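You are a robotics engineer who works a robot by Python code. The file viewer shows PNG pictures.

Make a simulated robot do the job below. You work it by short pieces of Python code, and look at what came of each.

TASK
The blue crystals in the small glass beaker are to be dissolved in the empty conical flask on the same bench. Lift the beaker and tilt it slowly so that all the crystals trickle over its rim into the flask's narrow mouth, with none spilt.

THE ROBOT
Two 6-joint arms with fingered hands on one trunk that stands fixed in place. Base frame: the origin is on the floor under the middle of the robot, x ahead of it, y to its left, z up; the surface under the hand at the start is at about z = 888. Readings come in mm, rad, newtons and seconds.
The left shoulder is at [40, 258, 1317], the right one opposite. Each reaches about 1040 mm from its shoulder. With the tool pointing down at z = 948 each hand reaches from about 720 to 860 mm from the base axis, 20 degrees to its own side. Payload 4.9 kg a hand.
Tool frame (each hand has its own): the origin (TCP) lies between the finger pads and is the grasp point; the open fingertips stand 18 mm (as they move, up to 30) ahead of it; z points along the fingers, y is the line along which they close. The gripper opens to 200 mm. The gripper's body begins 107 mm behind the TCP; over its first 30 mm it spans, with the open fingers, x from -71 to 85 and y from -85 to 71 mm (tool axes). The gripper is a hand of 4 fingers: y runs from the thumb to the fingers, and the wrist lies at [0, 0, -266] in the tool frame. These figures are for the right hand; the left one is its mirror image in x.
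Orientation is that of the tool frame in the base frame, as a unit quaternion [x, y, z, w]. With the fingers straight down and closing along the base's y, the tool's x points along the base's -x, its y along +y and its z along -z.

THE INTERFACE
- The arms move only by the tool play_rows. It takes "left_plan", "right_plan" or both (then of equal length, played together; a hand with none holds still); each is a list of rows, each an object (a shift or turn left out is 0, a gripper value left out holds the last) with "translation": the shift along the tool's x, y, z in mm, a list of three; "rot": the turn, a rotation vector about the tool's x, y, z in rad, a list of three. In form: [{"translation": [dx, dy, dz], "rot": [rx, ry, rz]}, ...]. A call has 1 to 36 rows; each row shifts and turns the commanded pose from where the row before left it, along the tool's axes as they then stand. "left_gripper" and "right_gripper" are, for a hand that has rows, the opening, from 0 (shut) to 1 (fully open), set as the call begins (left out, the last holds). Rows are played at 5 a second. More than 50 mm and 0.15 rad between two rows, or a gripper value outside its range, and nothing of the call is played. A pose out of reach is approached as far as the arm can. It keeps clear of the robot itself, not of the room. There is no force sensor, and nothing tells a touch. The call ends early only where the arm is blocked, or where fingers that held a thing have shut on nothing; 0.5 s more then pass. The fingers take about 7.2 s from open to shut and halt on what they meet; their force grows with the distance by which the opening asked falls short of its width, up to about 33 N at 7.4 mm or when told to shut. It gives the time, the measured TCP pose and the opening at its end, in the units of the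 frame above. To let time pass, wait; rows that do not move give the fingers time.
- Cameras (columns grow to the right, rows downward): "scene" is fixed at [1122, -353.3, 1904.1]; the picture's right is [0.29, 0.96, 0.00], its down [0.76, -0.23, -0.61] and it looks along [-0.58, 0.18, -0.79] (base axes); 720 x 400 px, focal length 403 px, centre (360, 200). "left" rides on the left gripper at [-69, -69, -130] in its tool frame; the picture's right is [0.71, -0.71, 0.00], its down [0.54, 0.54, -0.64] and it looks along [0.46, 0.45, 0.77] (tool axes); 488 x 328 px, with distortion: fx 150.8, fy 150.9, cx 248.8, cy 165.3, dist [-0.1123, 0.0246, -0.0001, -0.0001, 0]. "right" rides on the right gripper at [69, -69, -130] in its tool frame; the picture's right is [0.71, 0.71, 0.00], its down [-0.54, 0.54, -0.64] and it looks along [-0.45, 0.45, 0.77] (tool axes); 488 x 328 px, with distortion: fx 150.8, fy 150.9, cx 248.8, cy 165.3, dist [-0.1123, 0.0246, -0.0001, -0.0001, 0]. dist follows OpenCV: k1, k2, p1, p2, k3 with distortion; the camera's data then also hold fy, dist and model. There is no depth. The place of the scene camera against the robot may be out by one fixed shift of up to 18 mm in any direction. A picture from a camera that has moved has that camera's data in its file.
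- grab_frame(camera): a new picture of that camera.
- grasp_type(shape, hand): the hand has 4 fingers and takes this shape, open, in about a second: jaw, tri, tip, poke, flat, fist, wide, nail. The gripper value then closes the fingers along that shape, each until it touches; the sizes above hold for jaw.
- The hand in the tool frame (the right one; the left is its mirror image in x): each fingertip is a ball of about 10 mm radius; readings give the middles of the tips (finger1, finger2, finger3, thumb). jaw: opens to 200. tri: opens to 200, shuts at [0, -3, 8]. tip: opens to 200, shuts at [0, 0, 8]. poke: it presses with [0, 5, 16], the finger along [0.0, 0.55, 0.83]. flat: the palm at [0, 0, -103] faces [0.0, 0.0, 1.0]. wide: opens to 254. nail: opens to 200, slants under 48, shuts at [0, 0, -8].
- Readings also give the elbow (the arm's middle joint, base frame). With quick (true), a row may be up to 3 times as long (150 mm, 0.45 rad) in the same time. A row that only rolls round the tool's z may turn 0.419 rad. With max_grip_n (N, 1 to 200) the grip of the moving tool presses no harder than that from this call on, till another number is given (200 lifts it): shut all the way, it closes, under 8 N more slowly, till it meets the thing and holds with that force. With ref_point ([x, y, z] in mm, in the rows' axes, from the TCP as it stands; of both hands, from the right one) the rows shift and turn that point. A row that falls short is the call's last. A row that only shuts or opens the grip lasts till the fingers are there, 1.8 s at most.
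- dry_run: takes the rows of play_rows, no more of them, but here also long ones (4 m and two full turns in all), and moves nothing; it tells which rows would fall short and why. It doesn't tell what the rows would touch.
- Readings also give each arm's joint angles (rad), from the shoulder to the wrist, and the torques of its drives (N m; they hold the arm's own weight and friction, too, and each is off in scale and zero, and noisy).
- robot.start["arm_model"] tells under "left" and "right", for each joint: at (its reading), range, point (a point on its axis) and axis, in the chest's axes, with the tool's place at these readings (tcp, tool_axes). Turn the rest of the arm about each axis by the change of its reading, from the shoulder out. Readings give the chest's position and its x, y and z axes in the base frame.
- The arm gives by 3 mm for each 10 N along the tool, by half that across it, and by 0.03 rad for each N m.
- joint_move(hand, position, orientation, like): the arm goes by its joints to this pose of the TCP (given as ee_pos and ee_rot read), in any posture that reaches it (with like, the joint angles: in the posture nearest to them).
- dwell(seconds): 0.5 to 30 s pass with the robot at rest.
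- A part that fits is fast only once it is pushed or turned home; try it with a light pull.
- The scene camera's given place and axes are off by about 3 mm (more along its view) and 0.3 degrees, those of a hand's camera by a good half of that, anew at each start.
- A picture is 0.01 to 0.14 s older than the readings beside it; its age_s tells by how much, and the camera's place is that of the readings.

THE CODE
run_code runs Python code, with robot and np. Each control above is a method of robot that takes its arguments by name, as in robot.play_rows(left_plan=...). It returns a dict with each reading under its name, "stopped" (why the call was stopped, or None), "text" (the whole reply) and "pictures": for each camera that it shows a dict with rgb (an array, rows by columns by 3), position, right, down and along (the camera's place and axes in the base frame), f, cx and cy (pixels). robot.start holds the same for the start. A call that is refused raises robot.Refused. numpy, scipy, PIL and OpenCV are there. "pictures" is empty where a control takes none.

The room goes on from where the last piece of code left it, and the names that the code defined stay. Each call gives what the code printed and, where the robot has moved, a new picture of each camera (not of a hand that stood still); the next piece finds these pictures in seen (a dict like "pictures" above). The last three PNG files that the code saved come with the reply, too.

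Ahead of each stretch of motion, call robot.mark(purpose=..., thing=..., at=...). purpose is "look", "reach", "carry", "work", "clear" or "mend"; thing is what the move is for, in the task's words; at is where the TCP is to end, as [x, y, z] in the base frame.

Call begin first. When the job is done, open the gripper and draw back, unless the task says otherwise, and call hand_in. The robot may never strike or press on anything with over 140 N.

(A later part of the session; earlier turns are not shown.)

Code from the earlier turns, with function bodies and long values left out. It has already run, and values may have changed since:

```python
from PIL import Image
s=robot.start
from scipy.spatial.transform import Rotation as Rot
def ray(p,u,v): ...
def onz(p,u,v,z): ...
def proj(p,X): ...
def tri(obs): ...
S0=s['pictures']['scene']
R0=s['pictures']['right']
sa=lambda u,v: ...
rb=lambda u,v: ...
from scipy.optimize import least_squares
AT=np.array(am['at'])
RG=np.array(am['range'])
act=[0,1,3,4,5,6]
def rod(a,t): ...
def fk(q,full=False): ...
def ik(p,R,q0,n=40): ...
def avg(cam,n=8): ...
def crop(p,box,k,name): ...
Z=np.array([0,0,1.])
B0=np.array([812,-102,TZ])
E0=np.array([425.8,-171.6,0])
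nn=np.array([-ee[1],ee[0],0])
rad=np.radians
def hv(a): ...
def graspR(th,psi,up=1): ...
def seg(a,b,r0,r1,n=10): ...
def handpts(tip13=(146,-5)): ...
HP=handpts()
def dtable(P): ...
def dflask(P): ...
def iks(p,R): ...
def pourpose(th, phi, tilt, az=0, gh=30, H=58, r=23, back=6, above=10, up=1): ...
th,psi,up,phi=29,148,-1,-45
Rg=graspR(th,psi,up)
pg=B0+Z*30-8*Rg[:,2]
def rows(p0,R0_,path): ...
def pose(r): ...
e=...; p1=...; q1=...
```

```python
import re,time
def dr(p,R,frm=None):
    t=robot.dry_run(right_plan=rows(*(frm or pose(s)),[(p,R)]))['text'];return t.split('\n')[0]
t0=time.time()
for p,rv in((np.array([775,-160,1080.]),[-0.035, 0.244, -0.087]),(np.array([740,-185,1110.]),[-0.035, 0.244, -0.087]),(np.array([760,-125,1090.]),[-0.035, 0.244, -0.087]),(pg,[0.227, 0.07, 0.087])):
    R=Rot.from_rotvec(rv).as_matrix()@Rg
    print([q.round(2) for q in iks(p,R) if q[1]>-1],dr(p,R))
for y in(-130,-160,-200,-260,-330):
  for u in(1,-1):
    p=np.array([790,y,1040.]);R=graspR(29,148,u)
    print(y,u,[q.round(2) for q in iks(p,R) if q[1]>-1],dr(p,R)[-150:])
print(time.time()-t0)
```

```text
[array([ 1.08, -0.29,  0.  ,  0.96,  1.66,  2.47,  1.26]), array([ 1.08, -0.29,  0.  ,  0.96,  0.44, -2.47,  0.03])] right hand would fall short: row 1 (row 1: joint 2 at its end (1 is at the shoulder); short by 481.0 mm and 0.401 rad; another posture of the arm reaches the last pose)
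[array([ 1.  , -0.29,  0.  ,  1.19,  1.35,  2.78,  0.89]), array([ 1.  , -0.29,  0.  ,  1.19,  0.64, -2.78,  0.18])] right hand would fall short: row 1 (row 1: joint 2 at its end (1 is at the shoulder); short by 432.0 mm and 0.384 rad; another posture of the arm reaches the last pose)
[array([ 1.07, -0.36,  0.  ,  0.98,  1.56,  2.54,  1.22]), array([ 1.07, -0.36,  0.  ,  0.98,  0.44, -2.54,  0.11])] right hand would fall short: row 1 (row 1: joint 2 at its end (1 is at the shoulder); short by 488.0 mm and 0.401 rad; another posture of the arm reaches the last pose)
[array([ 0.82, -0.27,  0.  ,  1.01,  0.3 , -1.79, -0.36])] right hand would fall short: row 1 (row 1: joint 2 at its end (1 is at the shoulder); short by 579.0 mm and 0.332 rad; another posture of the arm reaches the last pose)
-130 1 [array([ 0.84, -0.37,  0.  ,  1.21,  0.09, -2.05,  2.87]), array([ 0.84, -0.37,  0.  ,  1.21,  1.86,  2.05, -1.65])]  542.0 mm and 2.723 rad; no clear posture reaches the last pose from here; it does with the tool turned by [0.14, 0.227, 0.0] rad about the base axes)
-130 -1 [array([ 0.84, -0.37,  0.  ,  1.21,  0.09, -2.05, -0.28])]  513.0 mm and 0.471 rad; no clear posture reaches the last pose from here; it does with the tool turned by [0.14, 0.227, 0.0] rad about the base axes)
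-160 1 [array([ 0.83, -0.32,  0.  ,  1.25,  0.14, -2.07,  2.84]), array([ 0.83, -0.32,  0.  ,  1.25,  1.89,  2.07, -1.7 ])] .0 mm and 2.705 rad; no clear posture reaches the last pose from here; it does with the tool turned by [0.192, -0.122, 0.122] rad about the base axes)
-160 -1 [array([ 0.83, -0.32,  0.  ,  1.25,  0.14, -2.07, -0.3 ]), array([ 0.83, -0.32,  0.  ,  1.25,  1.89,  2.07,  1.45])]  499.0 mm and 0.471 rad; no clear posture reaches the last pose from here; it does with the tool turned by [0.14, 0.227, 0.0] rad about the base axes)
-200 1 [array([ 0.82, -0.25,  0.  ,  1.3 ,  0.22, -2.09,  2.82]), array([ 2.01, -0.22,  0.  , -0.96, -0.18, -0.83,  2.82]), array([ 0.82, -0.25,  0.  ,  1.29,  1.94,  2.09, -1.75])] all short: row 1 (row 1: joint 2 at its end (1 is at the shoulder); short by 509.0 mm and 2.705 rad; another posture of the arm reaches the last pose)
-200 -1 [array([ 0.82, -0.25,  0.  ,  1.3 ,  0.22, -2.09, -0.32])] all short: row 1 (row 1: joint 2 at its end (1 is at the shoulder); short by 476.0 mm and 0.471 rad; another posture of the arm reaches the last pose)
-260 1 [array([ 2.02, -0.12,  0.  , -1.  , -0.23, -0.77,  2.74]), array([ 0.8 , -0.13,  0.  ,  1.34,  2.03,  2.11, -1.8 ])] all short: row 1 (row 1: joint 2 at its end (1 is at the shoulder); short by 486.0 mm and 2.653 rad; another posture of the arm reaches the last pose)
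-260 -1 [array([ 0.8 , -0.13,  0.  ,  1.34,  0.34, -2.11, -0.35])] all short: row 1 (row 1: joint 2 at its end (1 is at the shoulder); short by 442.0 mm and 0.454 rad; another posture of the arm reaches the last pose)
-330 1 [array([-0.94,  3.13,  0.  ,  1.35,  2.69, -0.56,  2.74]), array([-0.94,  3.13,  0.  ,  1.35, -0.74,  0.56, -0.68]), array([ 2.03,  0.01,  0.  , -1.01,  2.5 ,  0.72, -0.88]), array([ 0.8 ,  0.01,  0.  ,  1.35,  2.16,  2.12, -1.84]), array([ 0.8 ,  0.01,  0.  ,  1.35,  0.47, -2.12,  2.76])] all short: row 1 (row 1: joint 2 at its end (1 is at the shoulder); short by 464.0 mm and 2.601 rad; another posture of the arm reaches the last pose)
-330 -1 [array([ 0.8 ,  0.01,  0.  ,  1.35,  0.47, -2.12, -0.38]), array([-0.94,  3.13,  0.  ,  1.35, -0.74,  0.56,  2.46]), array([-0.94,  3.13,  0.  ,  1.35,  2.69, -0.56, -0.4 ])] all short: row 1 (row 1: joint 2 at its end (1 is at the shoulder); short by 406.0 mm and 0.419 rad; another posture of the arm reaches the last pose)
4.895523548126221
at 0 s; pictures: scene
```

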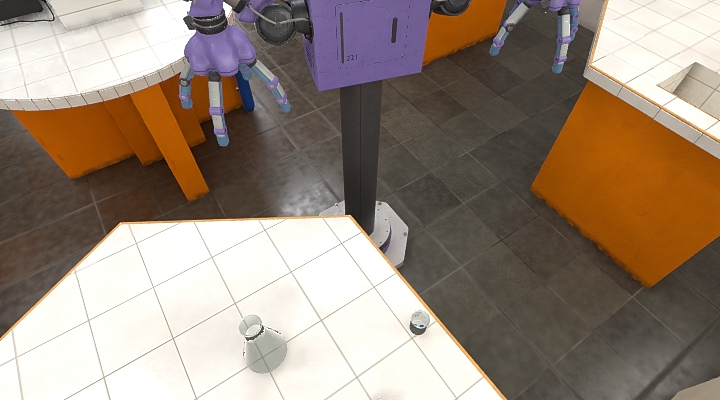

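```python
def okq(q):
    t=dr(*fk(q));return 'no clear' not in t
bd={}
for j0 in(.5,.6,.7,.8,.9,1.0,1.1,1.2):
    lo,hi=-.401,-.1
    for _ in range(6):
        m=(lo+hi)/2
        if okq([j0,m,0,max(.4,.95-(j0-.81)*1.6),-.1,-1.7,-.3]):hi=m
        else:lo=m
    bd[j0]=hi;print(j0,round(hi,3))
```

```text
0.5 -0.218
0.6 -0.251
0.7 -0.279
0.8 -0.302
0.9 -0.326
1.0 -0.349
1.1 -0.368
1.2 -0.392
at 0 s; pictures: scene
```

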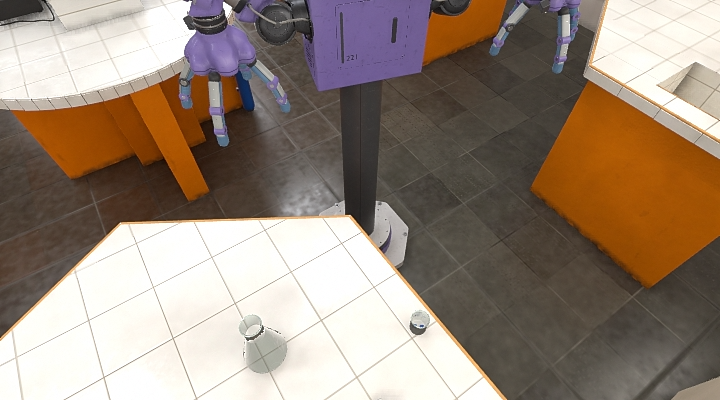

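```python
def j1m(q):return q[1]-np.interp(q[0],[0]+list(bd),[-.03]+list(bd.values()))
for th_ in(18,21,23,25,27,30,34):
  o=[]
  for psi_ in(125,130,135,140,150,160):
    R=graspR(th_,psi_,-1);p=B0+Z*30-8*R[:,2];P=HP[:,:3]@R.T+p;c=dtable(P)-HP[:,3]
    q,e=ik(p,R,[.8,-.37,0,1,-.1,-1.7,-.3]);q2,_=ik(p+Z*90,R,q)
    o.append('%d: c%2.0f m%6.3f/%6.3f e%.2f%s'%(psi_,c[:20].min(),j1m(q),j1m(q2),q[3],'!' if e>1e-3 else ''))
  print(th_,' | '.join(o))
```

```text
18 125: c61 m 0.086/ 0.077 e0.36 | 130: c58 m 0.067/ 0.066 e0.50 | 135: c54 m 0.057/ 0.057 e0.59 | 140: c49 m 0.052/ 0.052 e0.66 | 150: c37 m 0.045/ 0.050 e0.77 | 160: c21 m 0.047/ 0.055 e0.85
21 125: c58 m 0.056/ 0.049 e0.43 | 130: c55 m 0.039/ 0.036 e0.56 | 135: c51 m 0.029/ 0.028 e0.65 | 140: c46 m 0.022/ 0.023 e0.72 | 150: c34 m 0.015/ 0.020 e0.84 | 160: c18 m 0.018/ 0.025 e0.92
23 125: c56 m 0.038/ 0.031 e0.46 | 130: c53 m 0.022/ 0.017 e0.59 | 135: c49 m 0.011/ 0.009 e0.68 | 140: c44 m 0.003/ 0.004 e0.76 | 150: c32 m-0.005/-0.001 e0.88 | 160: c16 m-0.001/ 0.005 e0.96
25 125: c55 m 0.021/ 0.013 e0.49 | 130: c51 m 0.005/-0.001 e0.62 | 135: c47 m-0.008/-0.010 e0.71 | 140: c42 m-0.017/-0.016 e0.79 | 150: c30 m-0.025/-0.022 e0.91 | 160: c14 m-0.020/-0.015 e1.00
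27 125: c53 m 0.005/-0.005 e0.51 | 130: c50 m-0.012/-0.018 e0.64 | 135: c45 m-0.026/-0.028 e0.74 | 140: c40 m-0.036/-0.036 e0.82 | 150: c29 m-0.044/-0.042 e0.95 | 160: c13 m-0.039/-0.036 e1.04
30 125: c51 m-0.017/-0.029 e0.54 | 130: c47 m-0.037/-0.044 e0.67 | 135: c43 m-0.052/-0.057 e0.77 | 140: c38 m-0.063/-0.066 e0.86 | 150: c26 m-0.072/-0.073 e0.99 | 160: c12 m-0.066/-0.066 e1.09
34 125: c47 m-0.044/-0.060 e0.56 | 130: c44 m-0.068/-0.078 e0.70 | 135: c40 m-0.086/-0.094 e0.81 | 140: c36 m-0.098/-0.105 e0.90 | 150: c23 m-0.109/-0.114 e1.04 | 160: c 8 m-0.103/-0.106 e1.14
at 0 s; pictures: none, as the robot has not moved
```

```python
th,psi=23,130
Rg=graspR(th,psi,-1);pg=B0+Z*30-8*Rg[:,2]
p1=np.array([800,-112,1050.])
q1,e=ik(p1,Rg,[.8,-.37,0,1,-.1,-1.7,-.3]);print(q1,e,j1m(q1));a=dr(p1,Rg);b=dr(pg,Rg);print(a,b)
assert 'no clear' not in a+b
robot.mark(purpose='reach',thing='small glass beaker',at=pg.tolist())
r=robot.grasp_type(shape='tip',hand='right');print(r['right_fingertips'])
r=robot.joint_move(hand='right',position=p1.tolist(),orientation=Rot.from_matrix(Rg).as_quat().tolist(),like=q1.tolist());print(r['text'])
```

```text
[ 1.075 -0.349  0.     0.851  0.223 -2.179  0.208] 4.4968153725854177e-05 0.014571542204898202
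right hand would fall short: row 1 (row 1: joint 2 at its end (1 is at the shoulder); short by 535.0 mm and 0.576 rad; another posture of the arm reaches the last pose) right hand would fall short: row 1 (row 1: joint 2 at its end (1 is at the shoulder); short by 599.0 mm and 0.576 rad; another posture of the arm reaches the last pose)
[[144.0, -0.2, -10.5], [-0.2, 108.9, 7.8], [-143.9, -0.3, -11.5], [0.0, -110.5, 7.8]]
time: 11.2
left_ee_pos: [327.9, 362.4, 1317.0]
left_ee_rot: [0.001, 1.0, 0.0, 0.0]
left_grip_width: 199.7
left_shape: jaw
left_fingertips: [[-110.4, 0.0, 7.9], [0.6, 109.9, 8.0], [110.5, 0.6, 7.8], [-0.5, -110.4, 7.9]]
left_joint angles: [0.421, 2.438, 0.0, 2.206, -1.194, 1.794, -1.735]
left_joint torques: [6.26, 13.16, -0.05, -12.83, 0.03, 0.03, 0.02]
left_elbow: [-46.8, 496.6, 1587.7]
right_ee_pos: [799.9, -111.5, 1049.7]
right_ee_rot: [0.415, 0.888, -0.083, 0.18]
right_grip_width: 199.7
right_shape: tip
right_fingertips: [[146.0, 0.4, -13.0], [-0.2, 108.9, 7.8], [-145.7, -0.3, -12.8], [0.0, -110.5, 7.8]]
right_joint angles: [1.073, -0.347, 0.0, 0.853, 0.227, -2.18, 0.211]
right_joint torques: [31.73, -4.59, 0.03, 12.15, -0.67, -0.43, -0.21]
right_elbow: [362.9, -131.4, 1182.1]
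chest position: [-0.5, 0.2, 1316.7]
chest axes: [[1.0, 0.0, 0.0], [0.0, 1.0, 0.0], [0.0, 0.0, 1.0]]
at 11 s; pictures: scene, right
```

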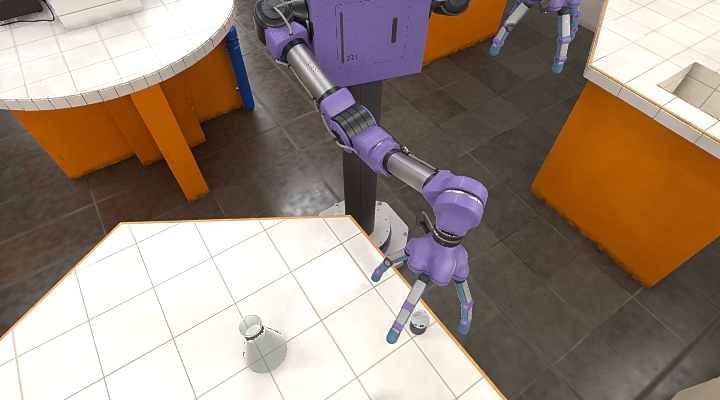

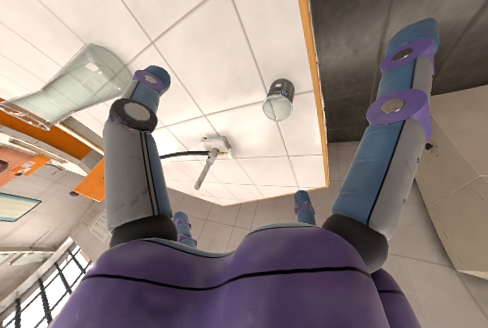

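```python
r1=r;R1=avg('right');S1=avg('scene')
crop(R1,(250,70,310,130),16,'a.png');crop(S1,(360,250,490,350),9,'b.png');crop(R1,(0,0,340,220),4,'c.png')
```

```text
at 11 s; pictures: a.png, b.png, c.png
```

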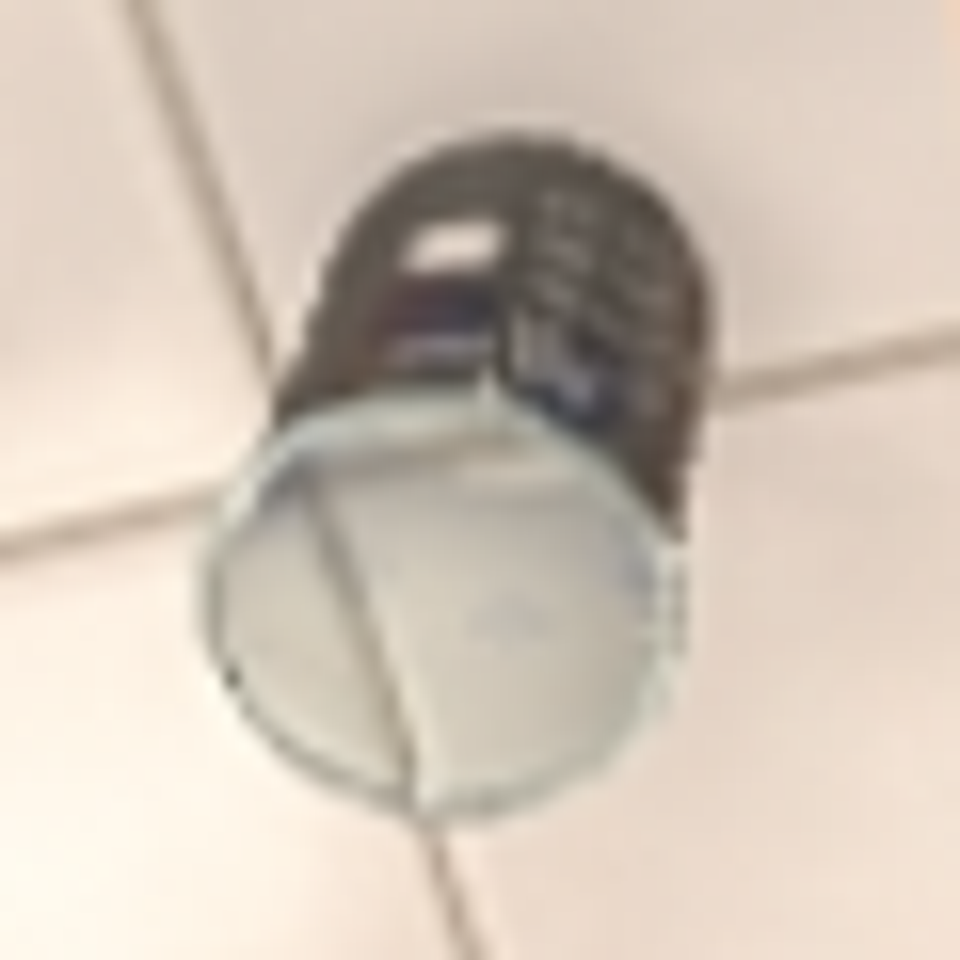

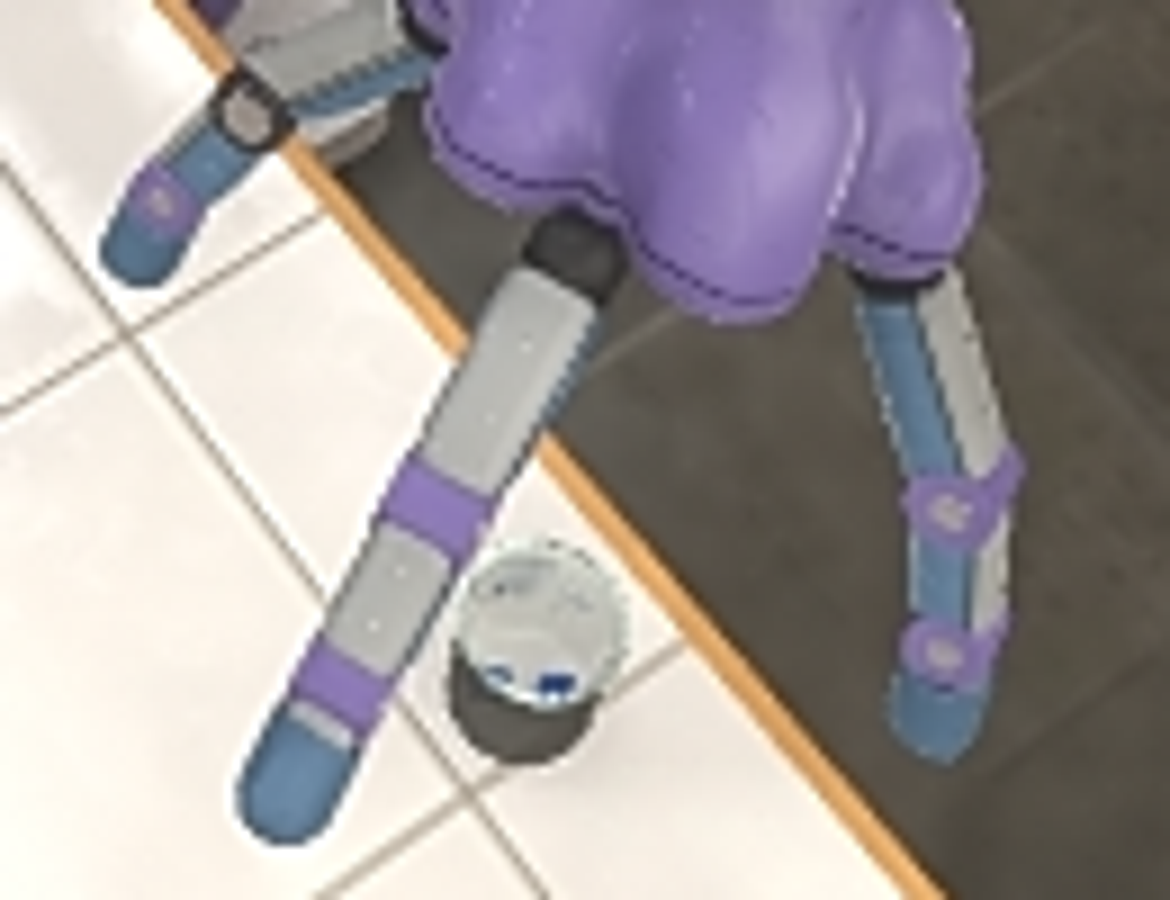

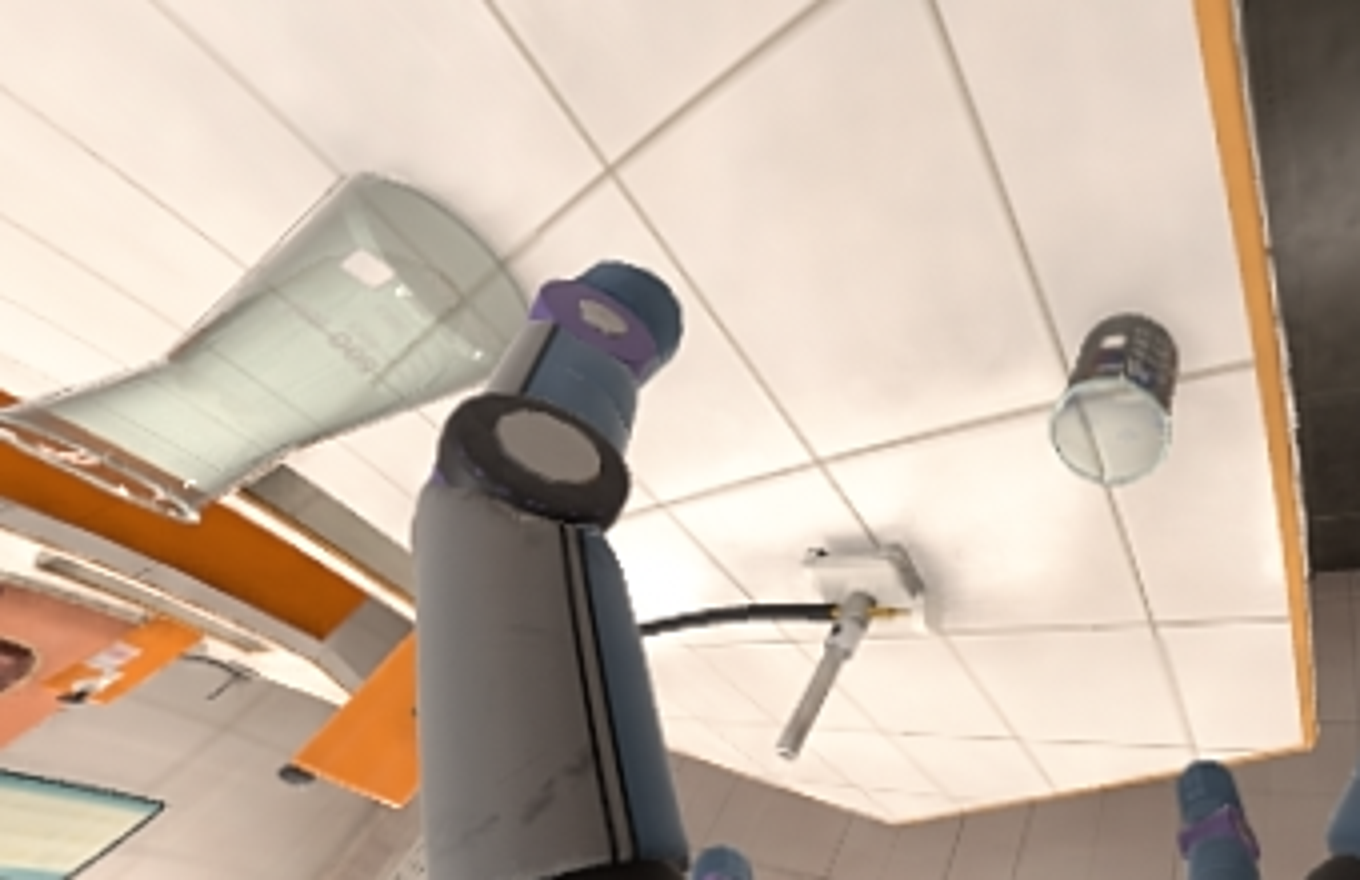

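```python
from scipy.ndimage import map_coordinates
from PIL import ImageDraw
G=np.array([720.7,-332.6,rad(18),166.,888.])  # origin, angle, pitch, z
def gp(G,i,j):
    a=np.array([np.cos(G[2]),np.sin(G[2]),0]);b=np.array([-a[1],a[0],0])
    return np.array([G[0],G[1],G[4]])+G[3]*(np.multiply.outer(i,a)+np.multiply.outer(j,b))
def overlay(p,curves,box,k,name,pts=()):
    im=Image.fromarray(p['rgb']).crop(box);im=im.resize((im.width*k,im.height*k),Image.BICUBIC);d=ImageDraw.Draw(im)
    for c in curves:
        uv=(proj(p,c)+.5-box[:2])*k;d.line([tuple(x) for x in uv],fill=(255,0,0),width=1)
    for x in pts:
        x=(np.array(x)+.5-box[:2])*k;d.ellipse([x[0]-2,x[1]-2,x[0]+2,x[1]+2],fill=(0,200,0))
    im.save(name)
def gridobs(p,G,w=4):
    g=p['rgb'].astype(float).mean(2);out=[];ts=np.arange(-w-2,w+2.01,.25)
    for ax in(0,1):
      for k in range(-3,3):
        for t in np.arange(-3,2.5,.1):
            if abs(t-round(t))<.15:continue
            ij=np.array([k,t] if ax else [t,k]);dj=np.array([0,.01] if ax else [.01,0]);X=gp(G,*ij)
            if (X-E0)@nn>-12 or (X-p['position'])@p['along']/np.linalg.norm(X-p['position'])<.45:continue
            line=np.linspace(X,p['position'],60)
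            if dflask(line).min()<10 or np.linalg.norm(line-B0-Z*30,axis=1).min()<45:continue
            u=proj(p,X)[0];d=proj(p,gp(G,*(ij+dj)))[0]-u;n=np.array([-d[1],d[0]])/np.linalg.norm(d)
            if not(8<u[0]<g.shape[1]-8 and 8<u[1]<g.shape[0]-8):continue
            v=map_coordinates(g,[u[1]+ts*n[1],u[0]+ts*n[0]],order=1);i=v.argmin();bg=min(v[0],v[-1])
            if bg<170 or abs(v[0]-v[-1])>14 or bg-v[i]<14 or v[i]<110 or abs(ts[i])>w:continue
            wt=np.clip((bg+v[i])/2+3-v,0,None)*(abs(ts-ts[i])<2)
            out.append(np.r_[ij,u+n*(wt@ts)/wt.sum(),n])
    return np.array(out)
views={'S0':S0,'R0':R0,'R1':R1};GO={k:gridobs(v,G) for k,v in views.items()}
for (k,v),n in zip(views.items(),'abc'):
    print(k,len(GO[k]));overlay(v,[],(0,0,v['rgb'].shape[1],v['rgb'].shape[0]),2,n+'.png',GO[k][:,2:4])
for rr,P in((s,R0),(r1,R1)):
    p,R=pose(rr);print(R.T@(P['position']-p),R.T@P['along'],R.T@P['right'])
```

```text
S0 191
R0 113
R1 64
[  68.036  -69.017 -130.988] [-0.455  0.457  0.764] [ 0.707  0.707 -0.002]
[  68.965  -69.973 -129.186] [-0.456  0.454  0.766] [0.706 0.708 0.001]
at 11 s; pictures: a.png, b.png, c.png
```

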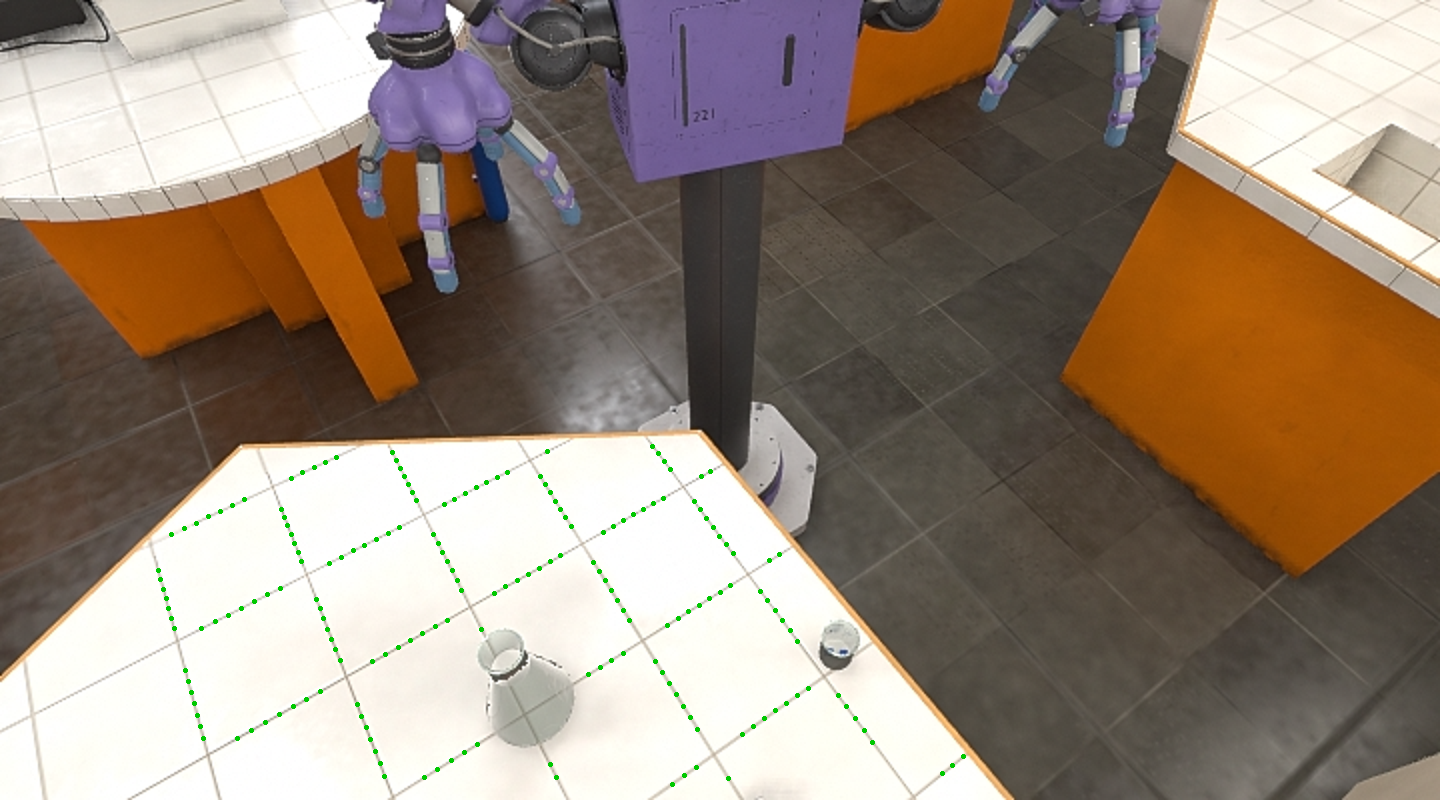

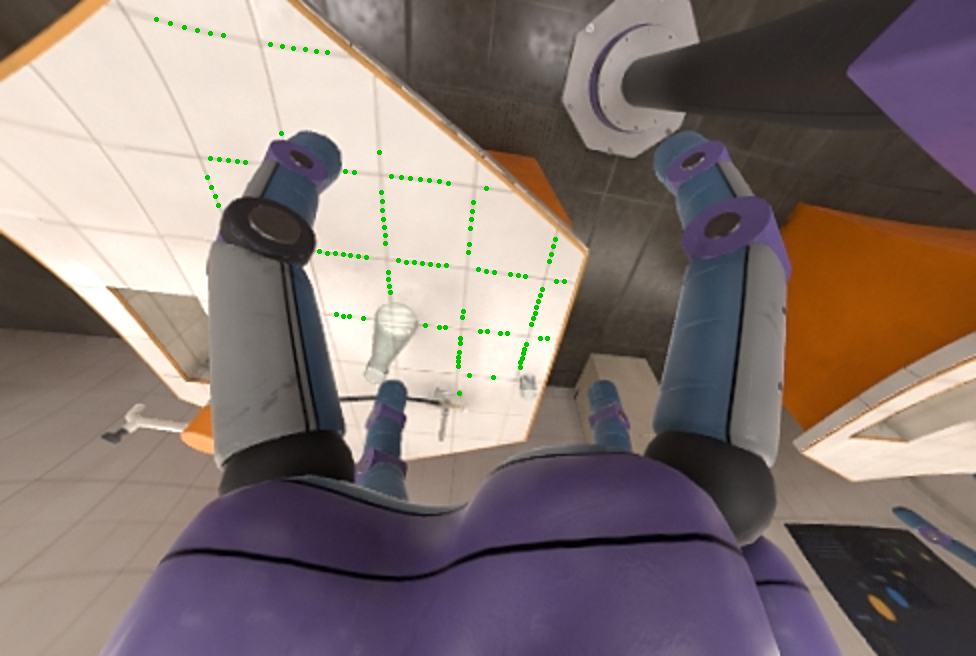

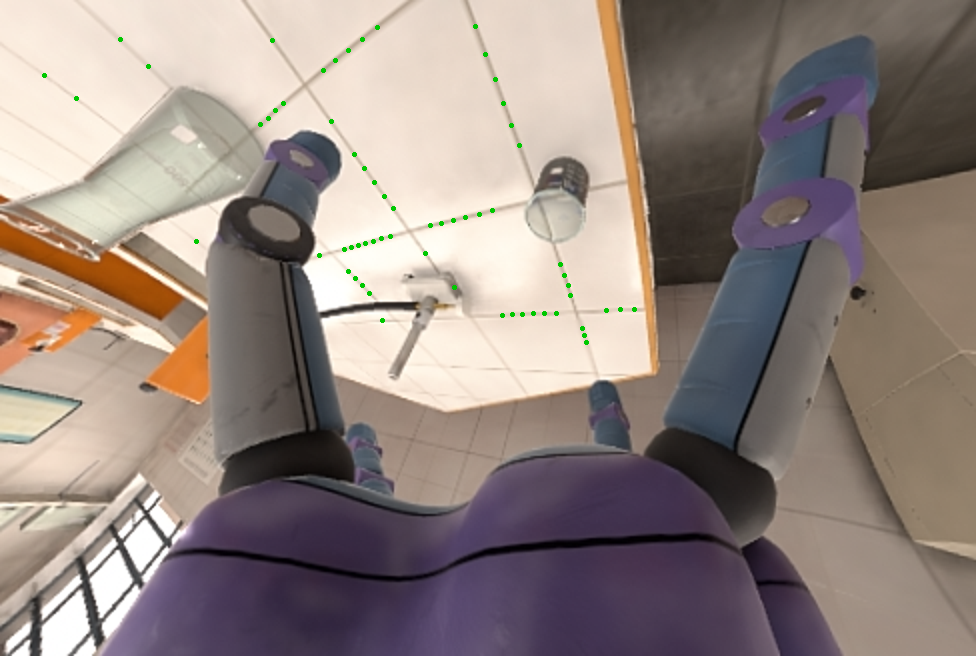

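```python
def px(box,k,u,v):return np.array([box[0]+u/k-.5,box[1]+v/k-.5])
def adj(p,dp,dr_):
    q=dict(p);M=Rot.from_rotvec(dr_).as_matrix();q['position']=p['position']+dp
    for k in('right','down','along'):q[k]=M@p[k]
    return q
reads={'R0':s,'R1':r1}
def tipw(r,i):p,R=pose(r);return p+R@np.array(r['right_fingertips'][i])
tipobs=[('S0',tipw(r1,3),px((360,250),9,145,245)),('S0',tipw(r1,2),px((360,250),9,288,792)),('S0',tipw(r1,1),px((360,250),9,937,715)),
('S0',tipw(s,2),px((160,0),6,378,845)),('S0',tipw(s,1),px((160,0),6,751,646)),('S0',tipw(s,3),px((160,0),6,162,623)),('S0',tipw(s,0),px((160,0),6,520,452)),
('R0',tipw(s,2),px((150,120),8,371,612)),('R0',tipw(s,1),px((150,120),8,1212,612))]
def bundle():
    hk=[k for k in views if k[0]=='R']
    def cams(x):
        C={'S0':adj(S0,x[5:8],x[8:11])}
        for i,k in enumerate(hk):
            R=pose(reads[k])[1];y=x[17+6*i:23+6*i];C[k]=adj(views[k],R@x[11:14]+y[:3],R@x[14:17]+y[3:])
        return C
    def res(x):
        C=cams(x);o=[x[5:8]/10,x[8:11]/.005,x[11:14]/1.8,x[14:17]/.003,[(x[4]-888)/2],(x[17:].reshape(-1,6)/[.6,.6,.6,.002,.002,.002]).ravel()]
        for k in C:
            g=GO[k];e=((proj(C[k],gp(x[:5],g[:,0],g[:,1]))-g[:,2:4])*g[:,4:6]).sum(1)/.25;o.append(e/(1+e*e/4)**.4)
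        for k,X,u in tipobs:o.append((proj(C[k],X)[0]-u)/.7)
        return np.concatenate(o)
    sol=least_squares(res,np.r_[G,np.zeros(12+6*len(hk))],x_scale='jac');x=sol.x
    print('G',x[:5],'scene',x[5:11],'hand',x[11:17],'\n',x[17:].reshape(-1,6),'rms',np.sqrt(np.mean(sol.fun**2)),'tips',sol.fun[-2*len(tipobs):].round(1))
    return x,cams(x)
X,C=bundle();G=X[:5];TZ=G[4]
def circfit(obs,x0,zfix=None):
    t=np.linspace(0,2*np.pi,1441)
    def res(x):
        c=np.c_[x[0]+x[3]*np.cos(t),x[1]+x[3]*np.sin(t),np.full(len(t),x[2])];o=[]
        for p,U in obs:
            uv=proj(p,c)
            for u in U:
                i=min(np.linalg.norm(uv-u,axis=1).argmin(),len(t)-2);d=uv[i+1]-uv[i];w=u-uv[i];o.append((d[0]*w[1]-d[1]*w[0])/np.linalg.norm(d))
        return np.r_[o,[] if zfix is None else [(x[2]-zfix)*10]]
    so=least_squares(res,x0,diff_step=1e-5);return so.x,so.fun.round(1)
brR1=[px((250,70),16,*u) for u in[(200,600),(228,690),(310,778),(430,820),(560,800),(650,725),(688,610),(640,490),(560,420),(240,480)]]
brS=[px((400,300),24,*u) for u in[(720,480),(690,370),(600,268),(490,235),(295,350),(255,460),(320,620),(500,700),(640,655),(700,570)]]
print('beaker rim',circfit([(C['R1'],brR1),(C['S0'],brS)],[812,-102,945,23]))
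bbR1=[px((250,70),16,*u) for u in[(370,205),(440,150),(530,132),(620,165),(690,240)]]
bbS=[px((400,300),24,*u) for u in[(245,700),(310,790),(430,840),(550,805),(615,725)]]
print('beaker base',circfit([(C['R1'],bbR1),(C['S0'],bbS)],[812,-102,890,20],TZ+2))
frS=[px((200,270),6,*u) for u in[(231,348),(250,295),(315,264),(360,283),(375,320),(352,372),(290,402),(245,382)]]
frR0=[px((150,120),8,*u) for u in[(254,535),(270,565),(300,576),(335,562)]]
frR1=[px((0,0),4,*u) for u in[(198,521),(150,508),(80,478),(20,447),(170,490),(100,445),(40,418)]]
print('flask rim',circfit([(C['S0'],frS),(C['R0'],frR0),(C['R1'],frR1)],[759,-482,1064,25]))
print('burner top',tri([(C['R0'],*px((150,120),8,565,800)),(C['R1'],*px((0,0),4,787,752))]))
print('edge',[((onz(C['R1'],*px((0,0),4,*u),TZ)-E0)@nn).round(1) for u in[(1235,20),(1270,260),(1307,530)]])
```

```text
G [ 718.757 -328.039    0.29   164.904  887.692] scene [-13.11    7.563  -9.063   0.     -0.005  -0.001] hand [ 1.072 -0.929 -0.306 -0.     0.    -0.001] 
 [[-0.487 -0.177 -0.82  -0.001  0.001  0.   ]
 [ 0.125  0.204  0.895  0.    -0.001  0.   ]] rms 0.5554942594622725 tips [ 0.3  0.5  0.1  0.8 -0.6 -1.4  0.2 -1.  -1.  -0.4 -0.5 -0.2 -0.2  0.4
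  1.4 -0.4 -0.3  0.1]
beaker rim (array([808.604, -99.232, 943.902,  23.292]), array([-0.2, -0.2,  0.1,  0.2,  0.1, -0.3, -0.1, -0.1,  0.2, -0.3, -0.1,
       -0. ,  0.4,  0.4, -0.4,  0.2,  0.4,  0.3,  0. , -0.3]))
beaker base (array([807.71 , -99.366, 889.693,  20.32 ]), array([-0. ,  0.1,  0.2, -0.1, -0.2, -0.1, -0.1, -0. , -0. ,  0.2,  0. ]))
flask rim (array([ 753.816, -475.343, 1065.712,   24.941]), array([-0.2, -0.3, -0.4, -0.2,  0.1, -0.3, -0.1, -0.3, -0.5,  0.1, -0.1,
       -1.6,  0.6,  1.2,  1.5,  1.1,  0.1,  1.6,  1.6]))
burner top (array([ 979.903, -275.404, 1031.2  ]), [np.float64(0.8929132967277252), np.float64(0.8929132967272168)])
edge [np.float64(10.4), np.float64(11.0), np.float64(13.7)]
at 11 s; pictures: none, as the robot has not moved
```

```python
B0=np.array([808.2,-99.3,TZ]);F0=np.array([753.8,-475.3,TZ]);FH=177.;E0=E0+11*nn
gh=27;pg=B0+Z*gh-8*Rg[:,2]
cmd=(p1.copy(),Rg.copy())
sm=lambda t:t*t*(3-2*t)
def line(a,b,n):
    rv=Rot.from_matrix(b[1]@a[1].T).as_rotvec()
    return [(a[0]+(b[0]-a[0])*sm(t),Rot.from_rotvec(rv*sm(t)).as_matrix()@a[1]) for t in np.arange(1,n+1)/n]
def play(path,**k):
    global cmd,r
    r=robot.play_rows(right_plan=rows(*cmd,path),**k);cmd=path[-1];p,R=pose(r)
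    print('stopped',r['stopped'],'pos',p,'err',p-cmd[0],Rot.from_matrix(R@cmd[1].T).as_rotvec(),'w',r['right_grip_width'],r['right_fingertips'],r['right_joint angles'])
    return r
def dry(path,frm=None):return robot.dry_run(right_plan=rows(*(frm or cmd),path))['text'].split('\n')[0]
t=dry(line(cmd,(pg,Rg),16));print(t);assert 'would fall short' not in t
r2=play(line(cmd,(pg+Z*35,Rg),20),right_gripper=.38)
R2=avg('right');S2=avg('scene');crop(R2,(160,80,340,240),6,'a.png');crop(S2,(360,250,490,370),8,'b.png')
```

```text
every row is in reach
stopped None pos [806.1 -97.3 957.7] err [-0.091 -0.395  0.644] [ 0.007 -0.002 -0.003] w 75.7 [[146.0, 0.4, -13.0], [0.2, 47.2, 8.0], [-145.7, -0.3, -12.8], [-0.4, -47.7, 8.3]] [1.037, -0.347, 0.0, 0.682, 0.079, -1.908, 0.161]
at 18 s; pictures: scene, right, a.png, b.png
```

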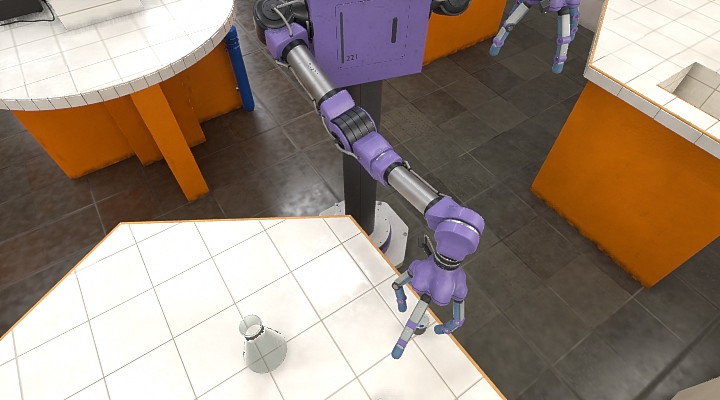

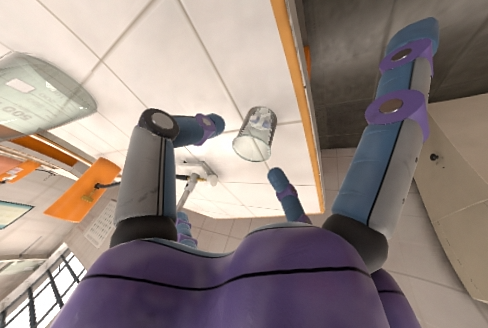

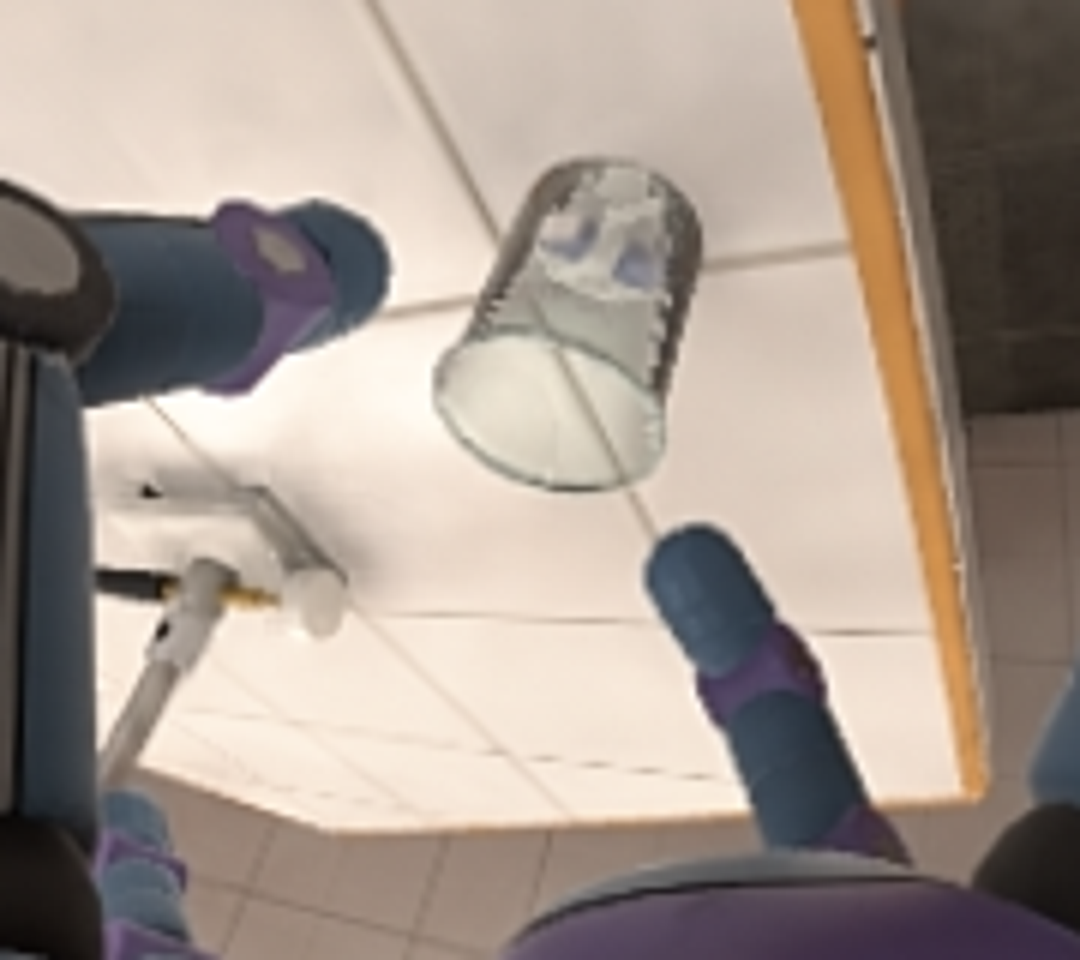

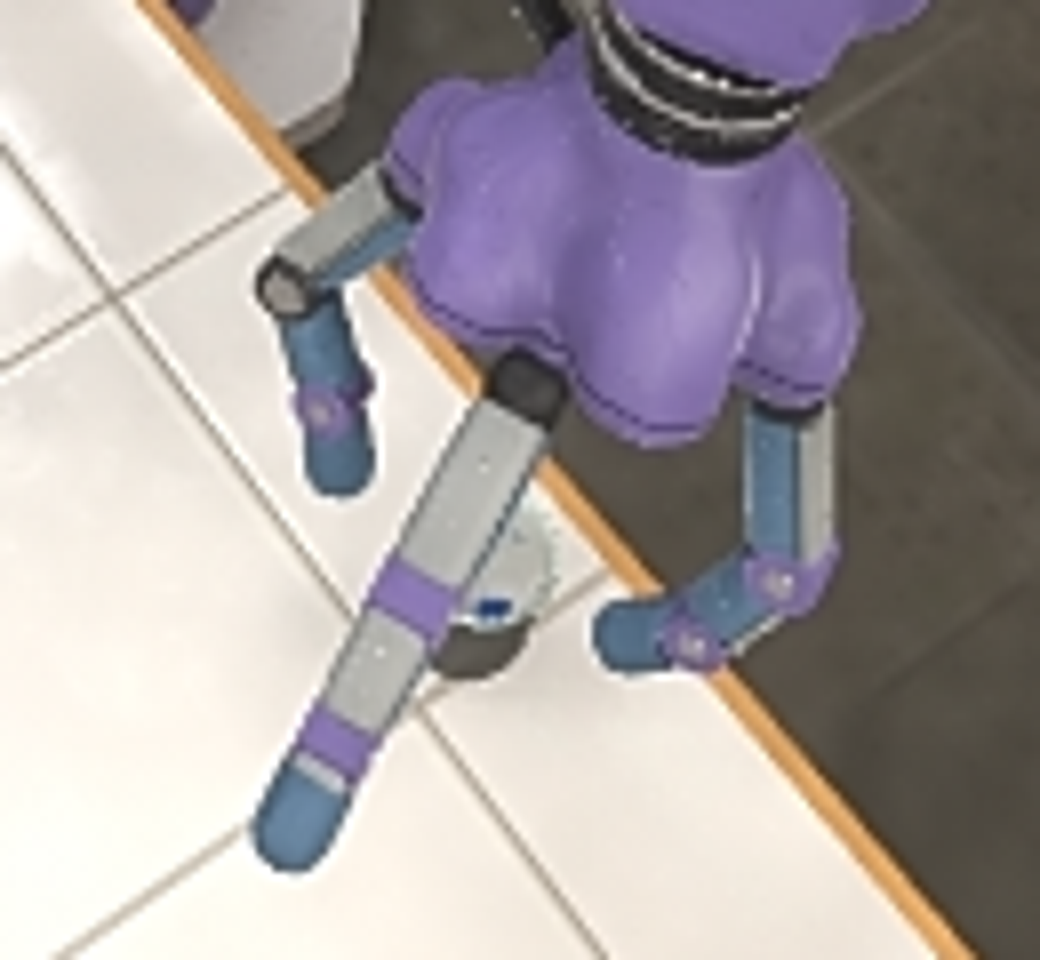

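```python
views['R2']=R2;reads['R2']=r2
GO={k:gridobs(dict(C[k],rgb=v['rgb']) if k in C else v,G,2.5) for k,v in views.items()}
tipobs+=[('S0',tipw(r2,3),px((360,250),8,341,461)),('S0',tipw(r2,1),px((360,250),8,628,636)),('R2',tipw(r2,1),px((160,80),6,697,572))]
X,C=bundle();G=X[:5];TZ=G[4]
brR2=[px((160,80),6,*u) for u in[(432,390),(450,435),(500,475),(580,492),(640,477),(666,435),(640,385),(570,341),(500,328),(452,350)]]
bbR2=[px((160,80),6,*u) for u in[(555,166),(600,155),(650,168),(688,198)]]
print('rim',circfit([(C['R1'],brR1),(C['S0'],brS),(C['R2'],brR2)],[808,-100,945,23]))
print('base',circfit([(C['R1'],bbR1),(C['S0'],bbS),(C['R2'],bbR2)],[808,-100,890,20]))
tt=np.linspace(0,2*np.pi,61)
def circ(c,rr,R=np.eye(3)):return np.array(c)+rr*(np.outer(np.cos(tt),R[:,0])+np.outer(np.sin(tt),R[:,1]))
def ball(p,c,rr):
    d=c-p['position'];d/=np.linalg.norm(d);a=np.cross(d,[1,0,0.]);a/=np.linalg.norm(a);return circ(c,rr,np.c_[a,np.cross(d,a),d])
overlay(C['R2'],[circ(B0+Z*2,20.5),circ(B0+Z*56.5,23)]+[ball(C['R2'],tipw(r2,i),10) for i in(1,2,3)],(160,80,340,240),6,'a.png')
p,R=pose(r2)
for n,u in[('f2 pip',(775,580)),('f2 dip',(692,645)),('th pip',(283,293)),('th dip',(319,411))]:
    o,d=ray(C['S0'],*px((360,250),8,*u));o=R.T@(o-p);d=R.T@d;print(n,(o+d*(-11-o[0])/d[0]).round())
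crop(R2,(225,100,285,170),14,'b.png')
```

```text
G [ 718.947 -328.103    0.291  164.796  887.68 ] scene [-12.821   8.193  -9.115   0.     -0.005  -0.   ] hand [ 1.157 -1.09  -0.015 -0.    -0.001 -0.002] 
 [[-0.6    0.099 -0.749 -0.001  0.001  0.   ]
 [-0.049  0.314  0.894  0.    -0.001  0.001]
 [ 0.13  -0.428 -0.022 -0.001 -0.001  0.   ]] rms 0.5595640181376443 tips [ 0.2  0.4 -0.1  0.7 -0.7 -1.3  0.3 -1.2 -0.8 -0.5 -0.2 -0.5  0.1  0.3
  1.3 -0.3 -0.4  0.3  0.7  0.8 -0.4 -1.  -0.4 -0.5]
rim (array([808.312, -99.396, 944.724,  23.116]), array([-0.3, -0.4, -0.2, -0. , -0.1, -0.2,  0.2,  0.4,  0.7, -0.1,  0. ,
        0.1,  0.4,  0.3, -0.5,  0.2,  0.5,  0.5,  0.3, -0. ,  0.1,  0.4,
        0.5, -0.2, -0.4, -0.1, -0.5, -0.4,  0.3, -0.4]))
base (array([807.514, -99.313, 890.167,  20.535]), array([-0.1,  0.1,  0.2, -0.1, -0.2, -0.1, -0.1,  0. ,  0. ,  0.2,  0. ,
        0. , -0.1,  0.1]))
f2 pip [-11.  78. -50.]
f2 dip [-11.  66. -12.]
th pip [-11. -82. -51.]
th dip [-11. -59. -16.]
at 18 s; pictures: a.png, b.png
```

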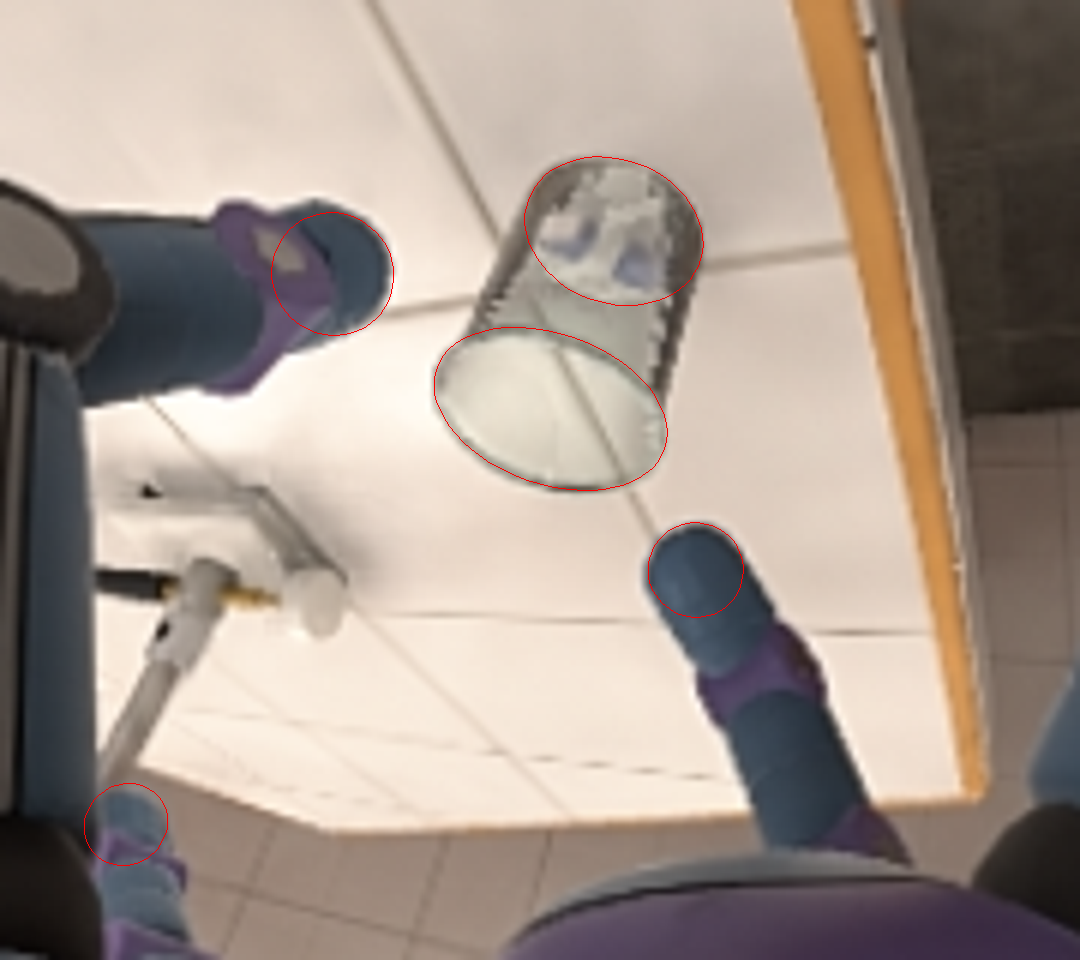

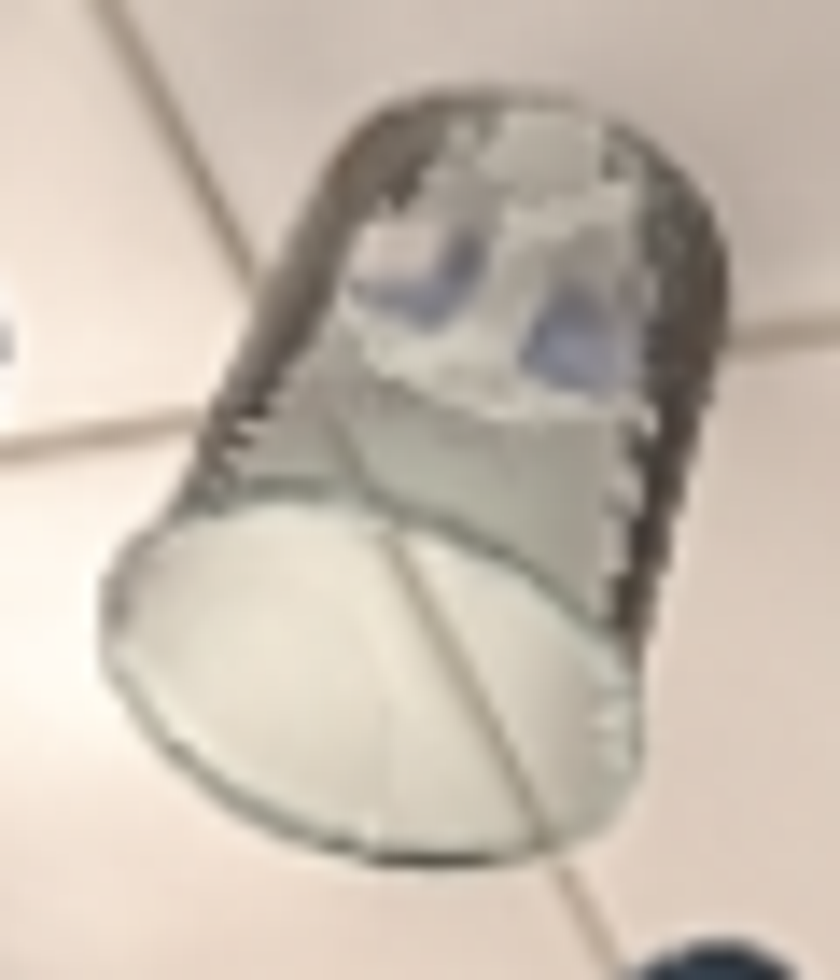

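```python
B0=np.array([808.0,-99.3,TZ]);gh=25;pg=B0+Z*gh-8*Rg[:,2]
play(line(cmd,(pg,Rg),7),right_gripper=.29,max_grip_n=10)
r3=play([cmd]*6,right_gripper=0.,max_grip_n=10)
R3=avg('right');S3=avg('scene')
def hc(P,rr):R=pose(rr)[1];return adj(P,R@X[11:14],R@X[14:17])
def sc(P):return adj(P,X[5:8],X[8:11])
c=hc(R3,r3);overlay(c,[circ(B0+Z*2,20.5),circ(B0+Z*57,23)]+[ball(c,tipw(r3,i),10) for i in(1,3)],(180,100,300,210),8,'a.png')
```

```text
stopped None pos [807.8 -96.3 920.2] err [1.809 0.605 0.156] [ 0.005 -0.001 -0.003] w 57.8 [[143.2, 0.1, -9.3], [0.2, 40.3, 9.1], [-141.7, 0.2, -9.1], [0.0, -39.6, 8.0]] [1.026, -0.34, 0.0, 0.607, 0.026, -1.801, 0.145]
stopped None pos [807.8 -96.3 920.1] err [1.809 0.605 0.056] [ 0.005 -0.001 -0.003] w 38.8 [[118.3, 0.7, 4.9], [-0.7, 29.2, 8.9], [-119.1, -1.1, 4.8], [0.6, -27.3, 7.2]] [1.026, -0.34, 0.0, 0.609, 0.026, -1.801, 0.145]
at 22 s; pictures: scene, right, a.png
```

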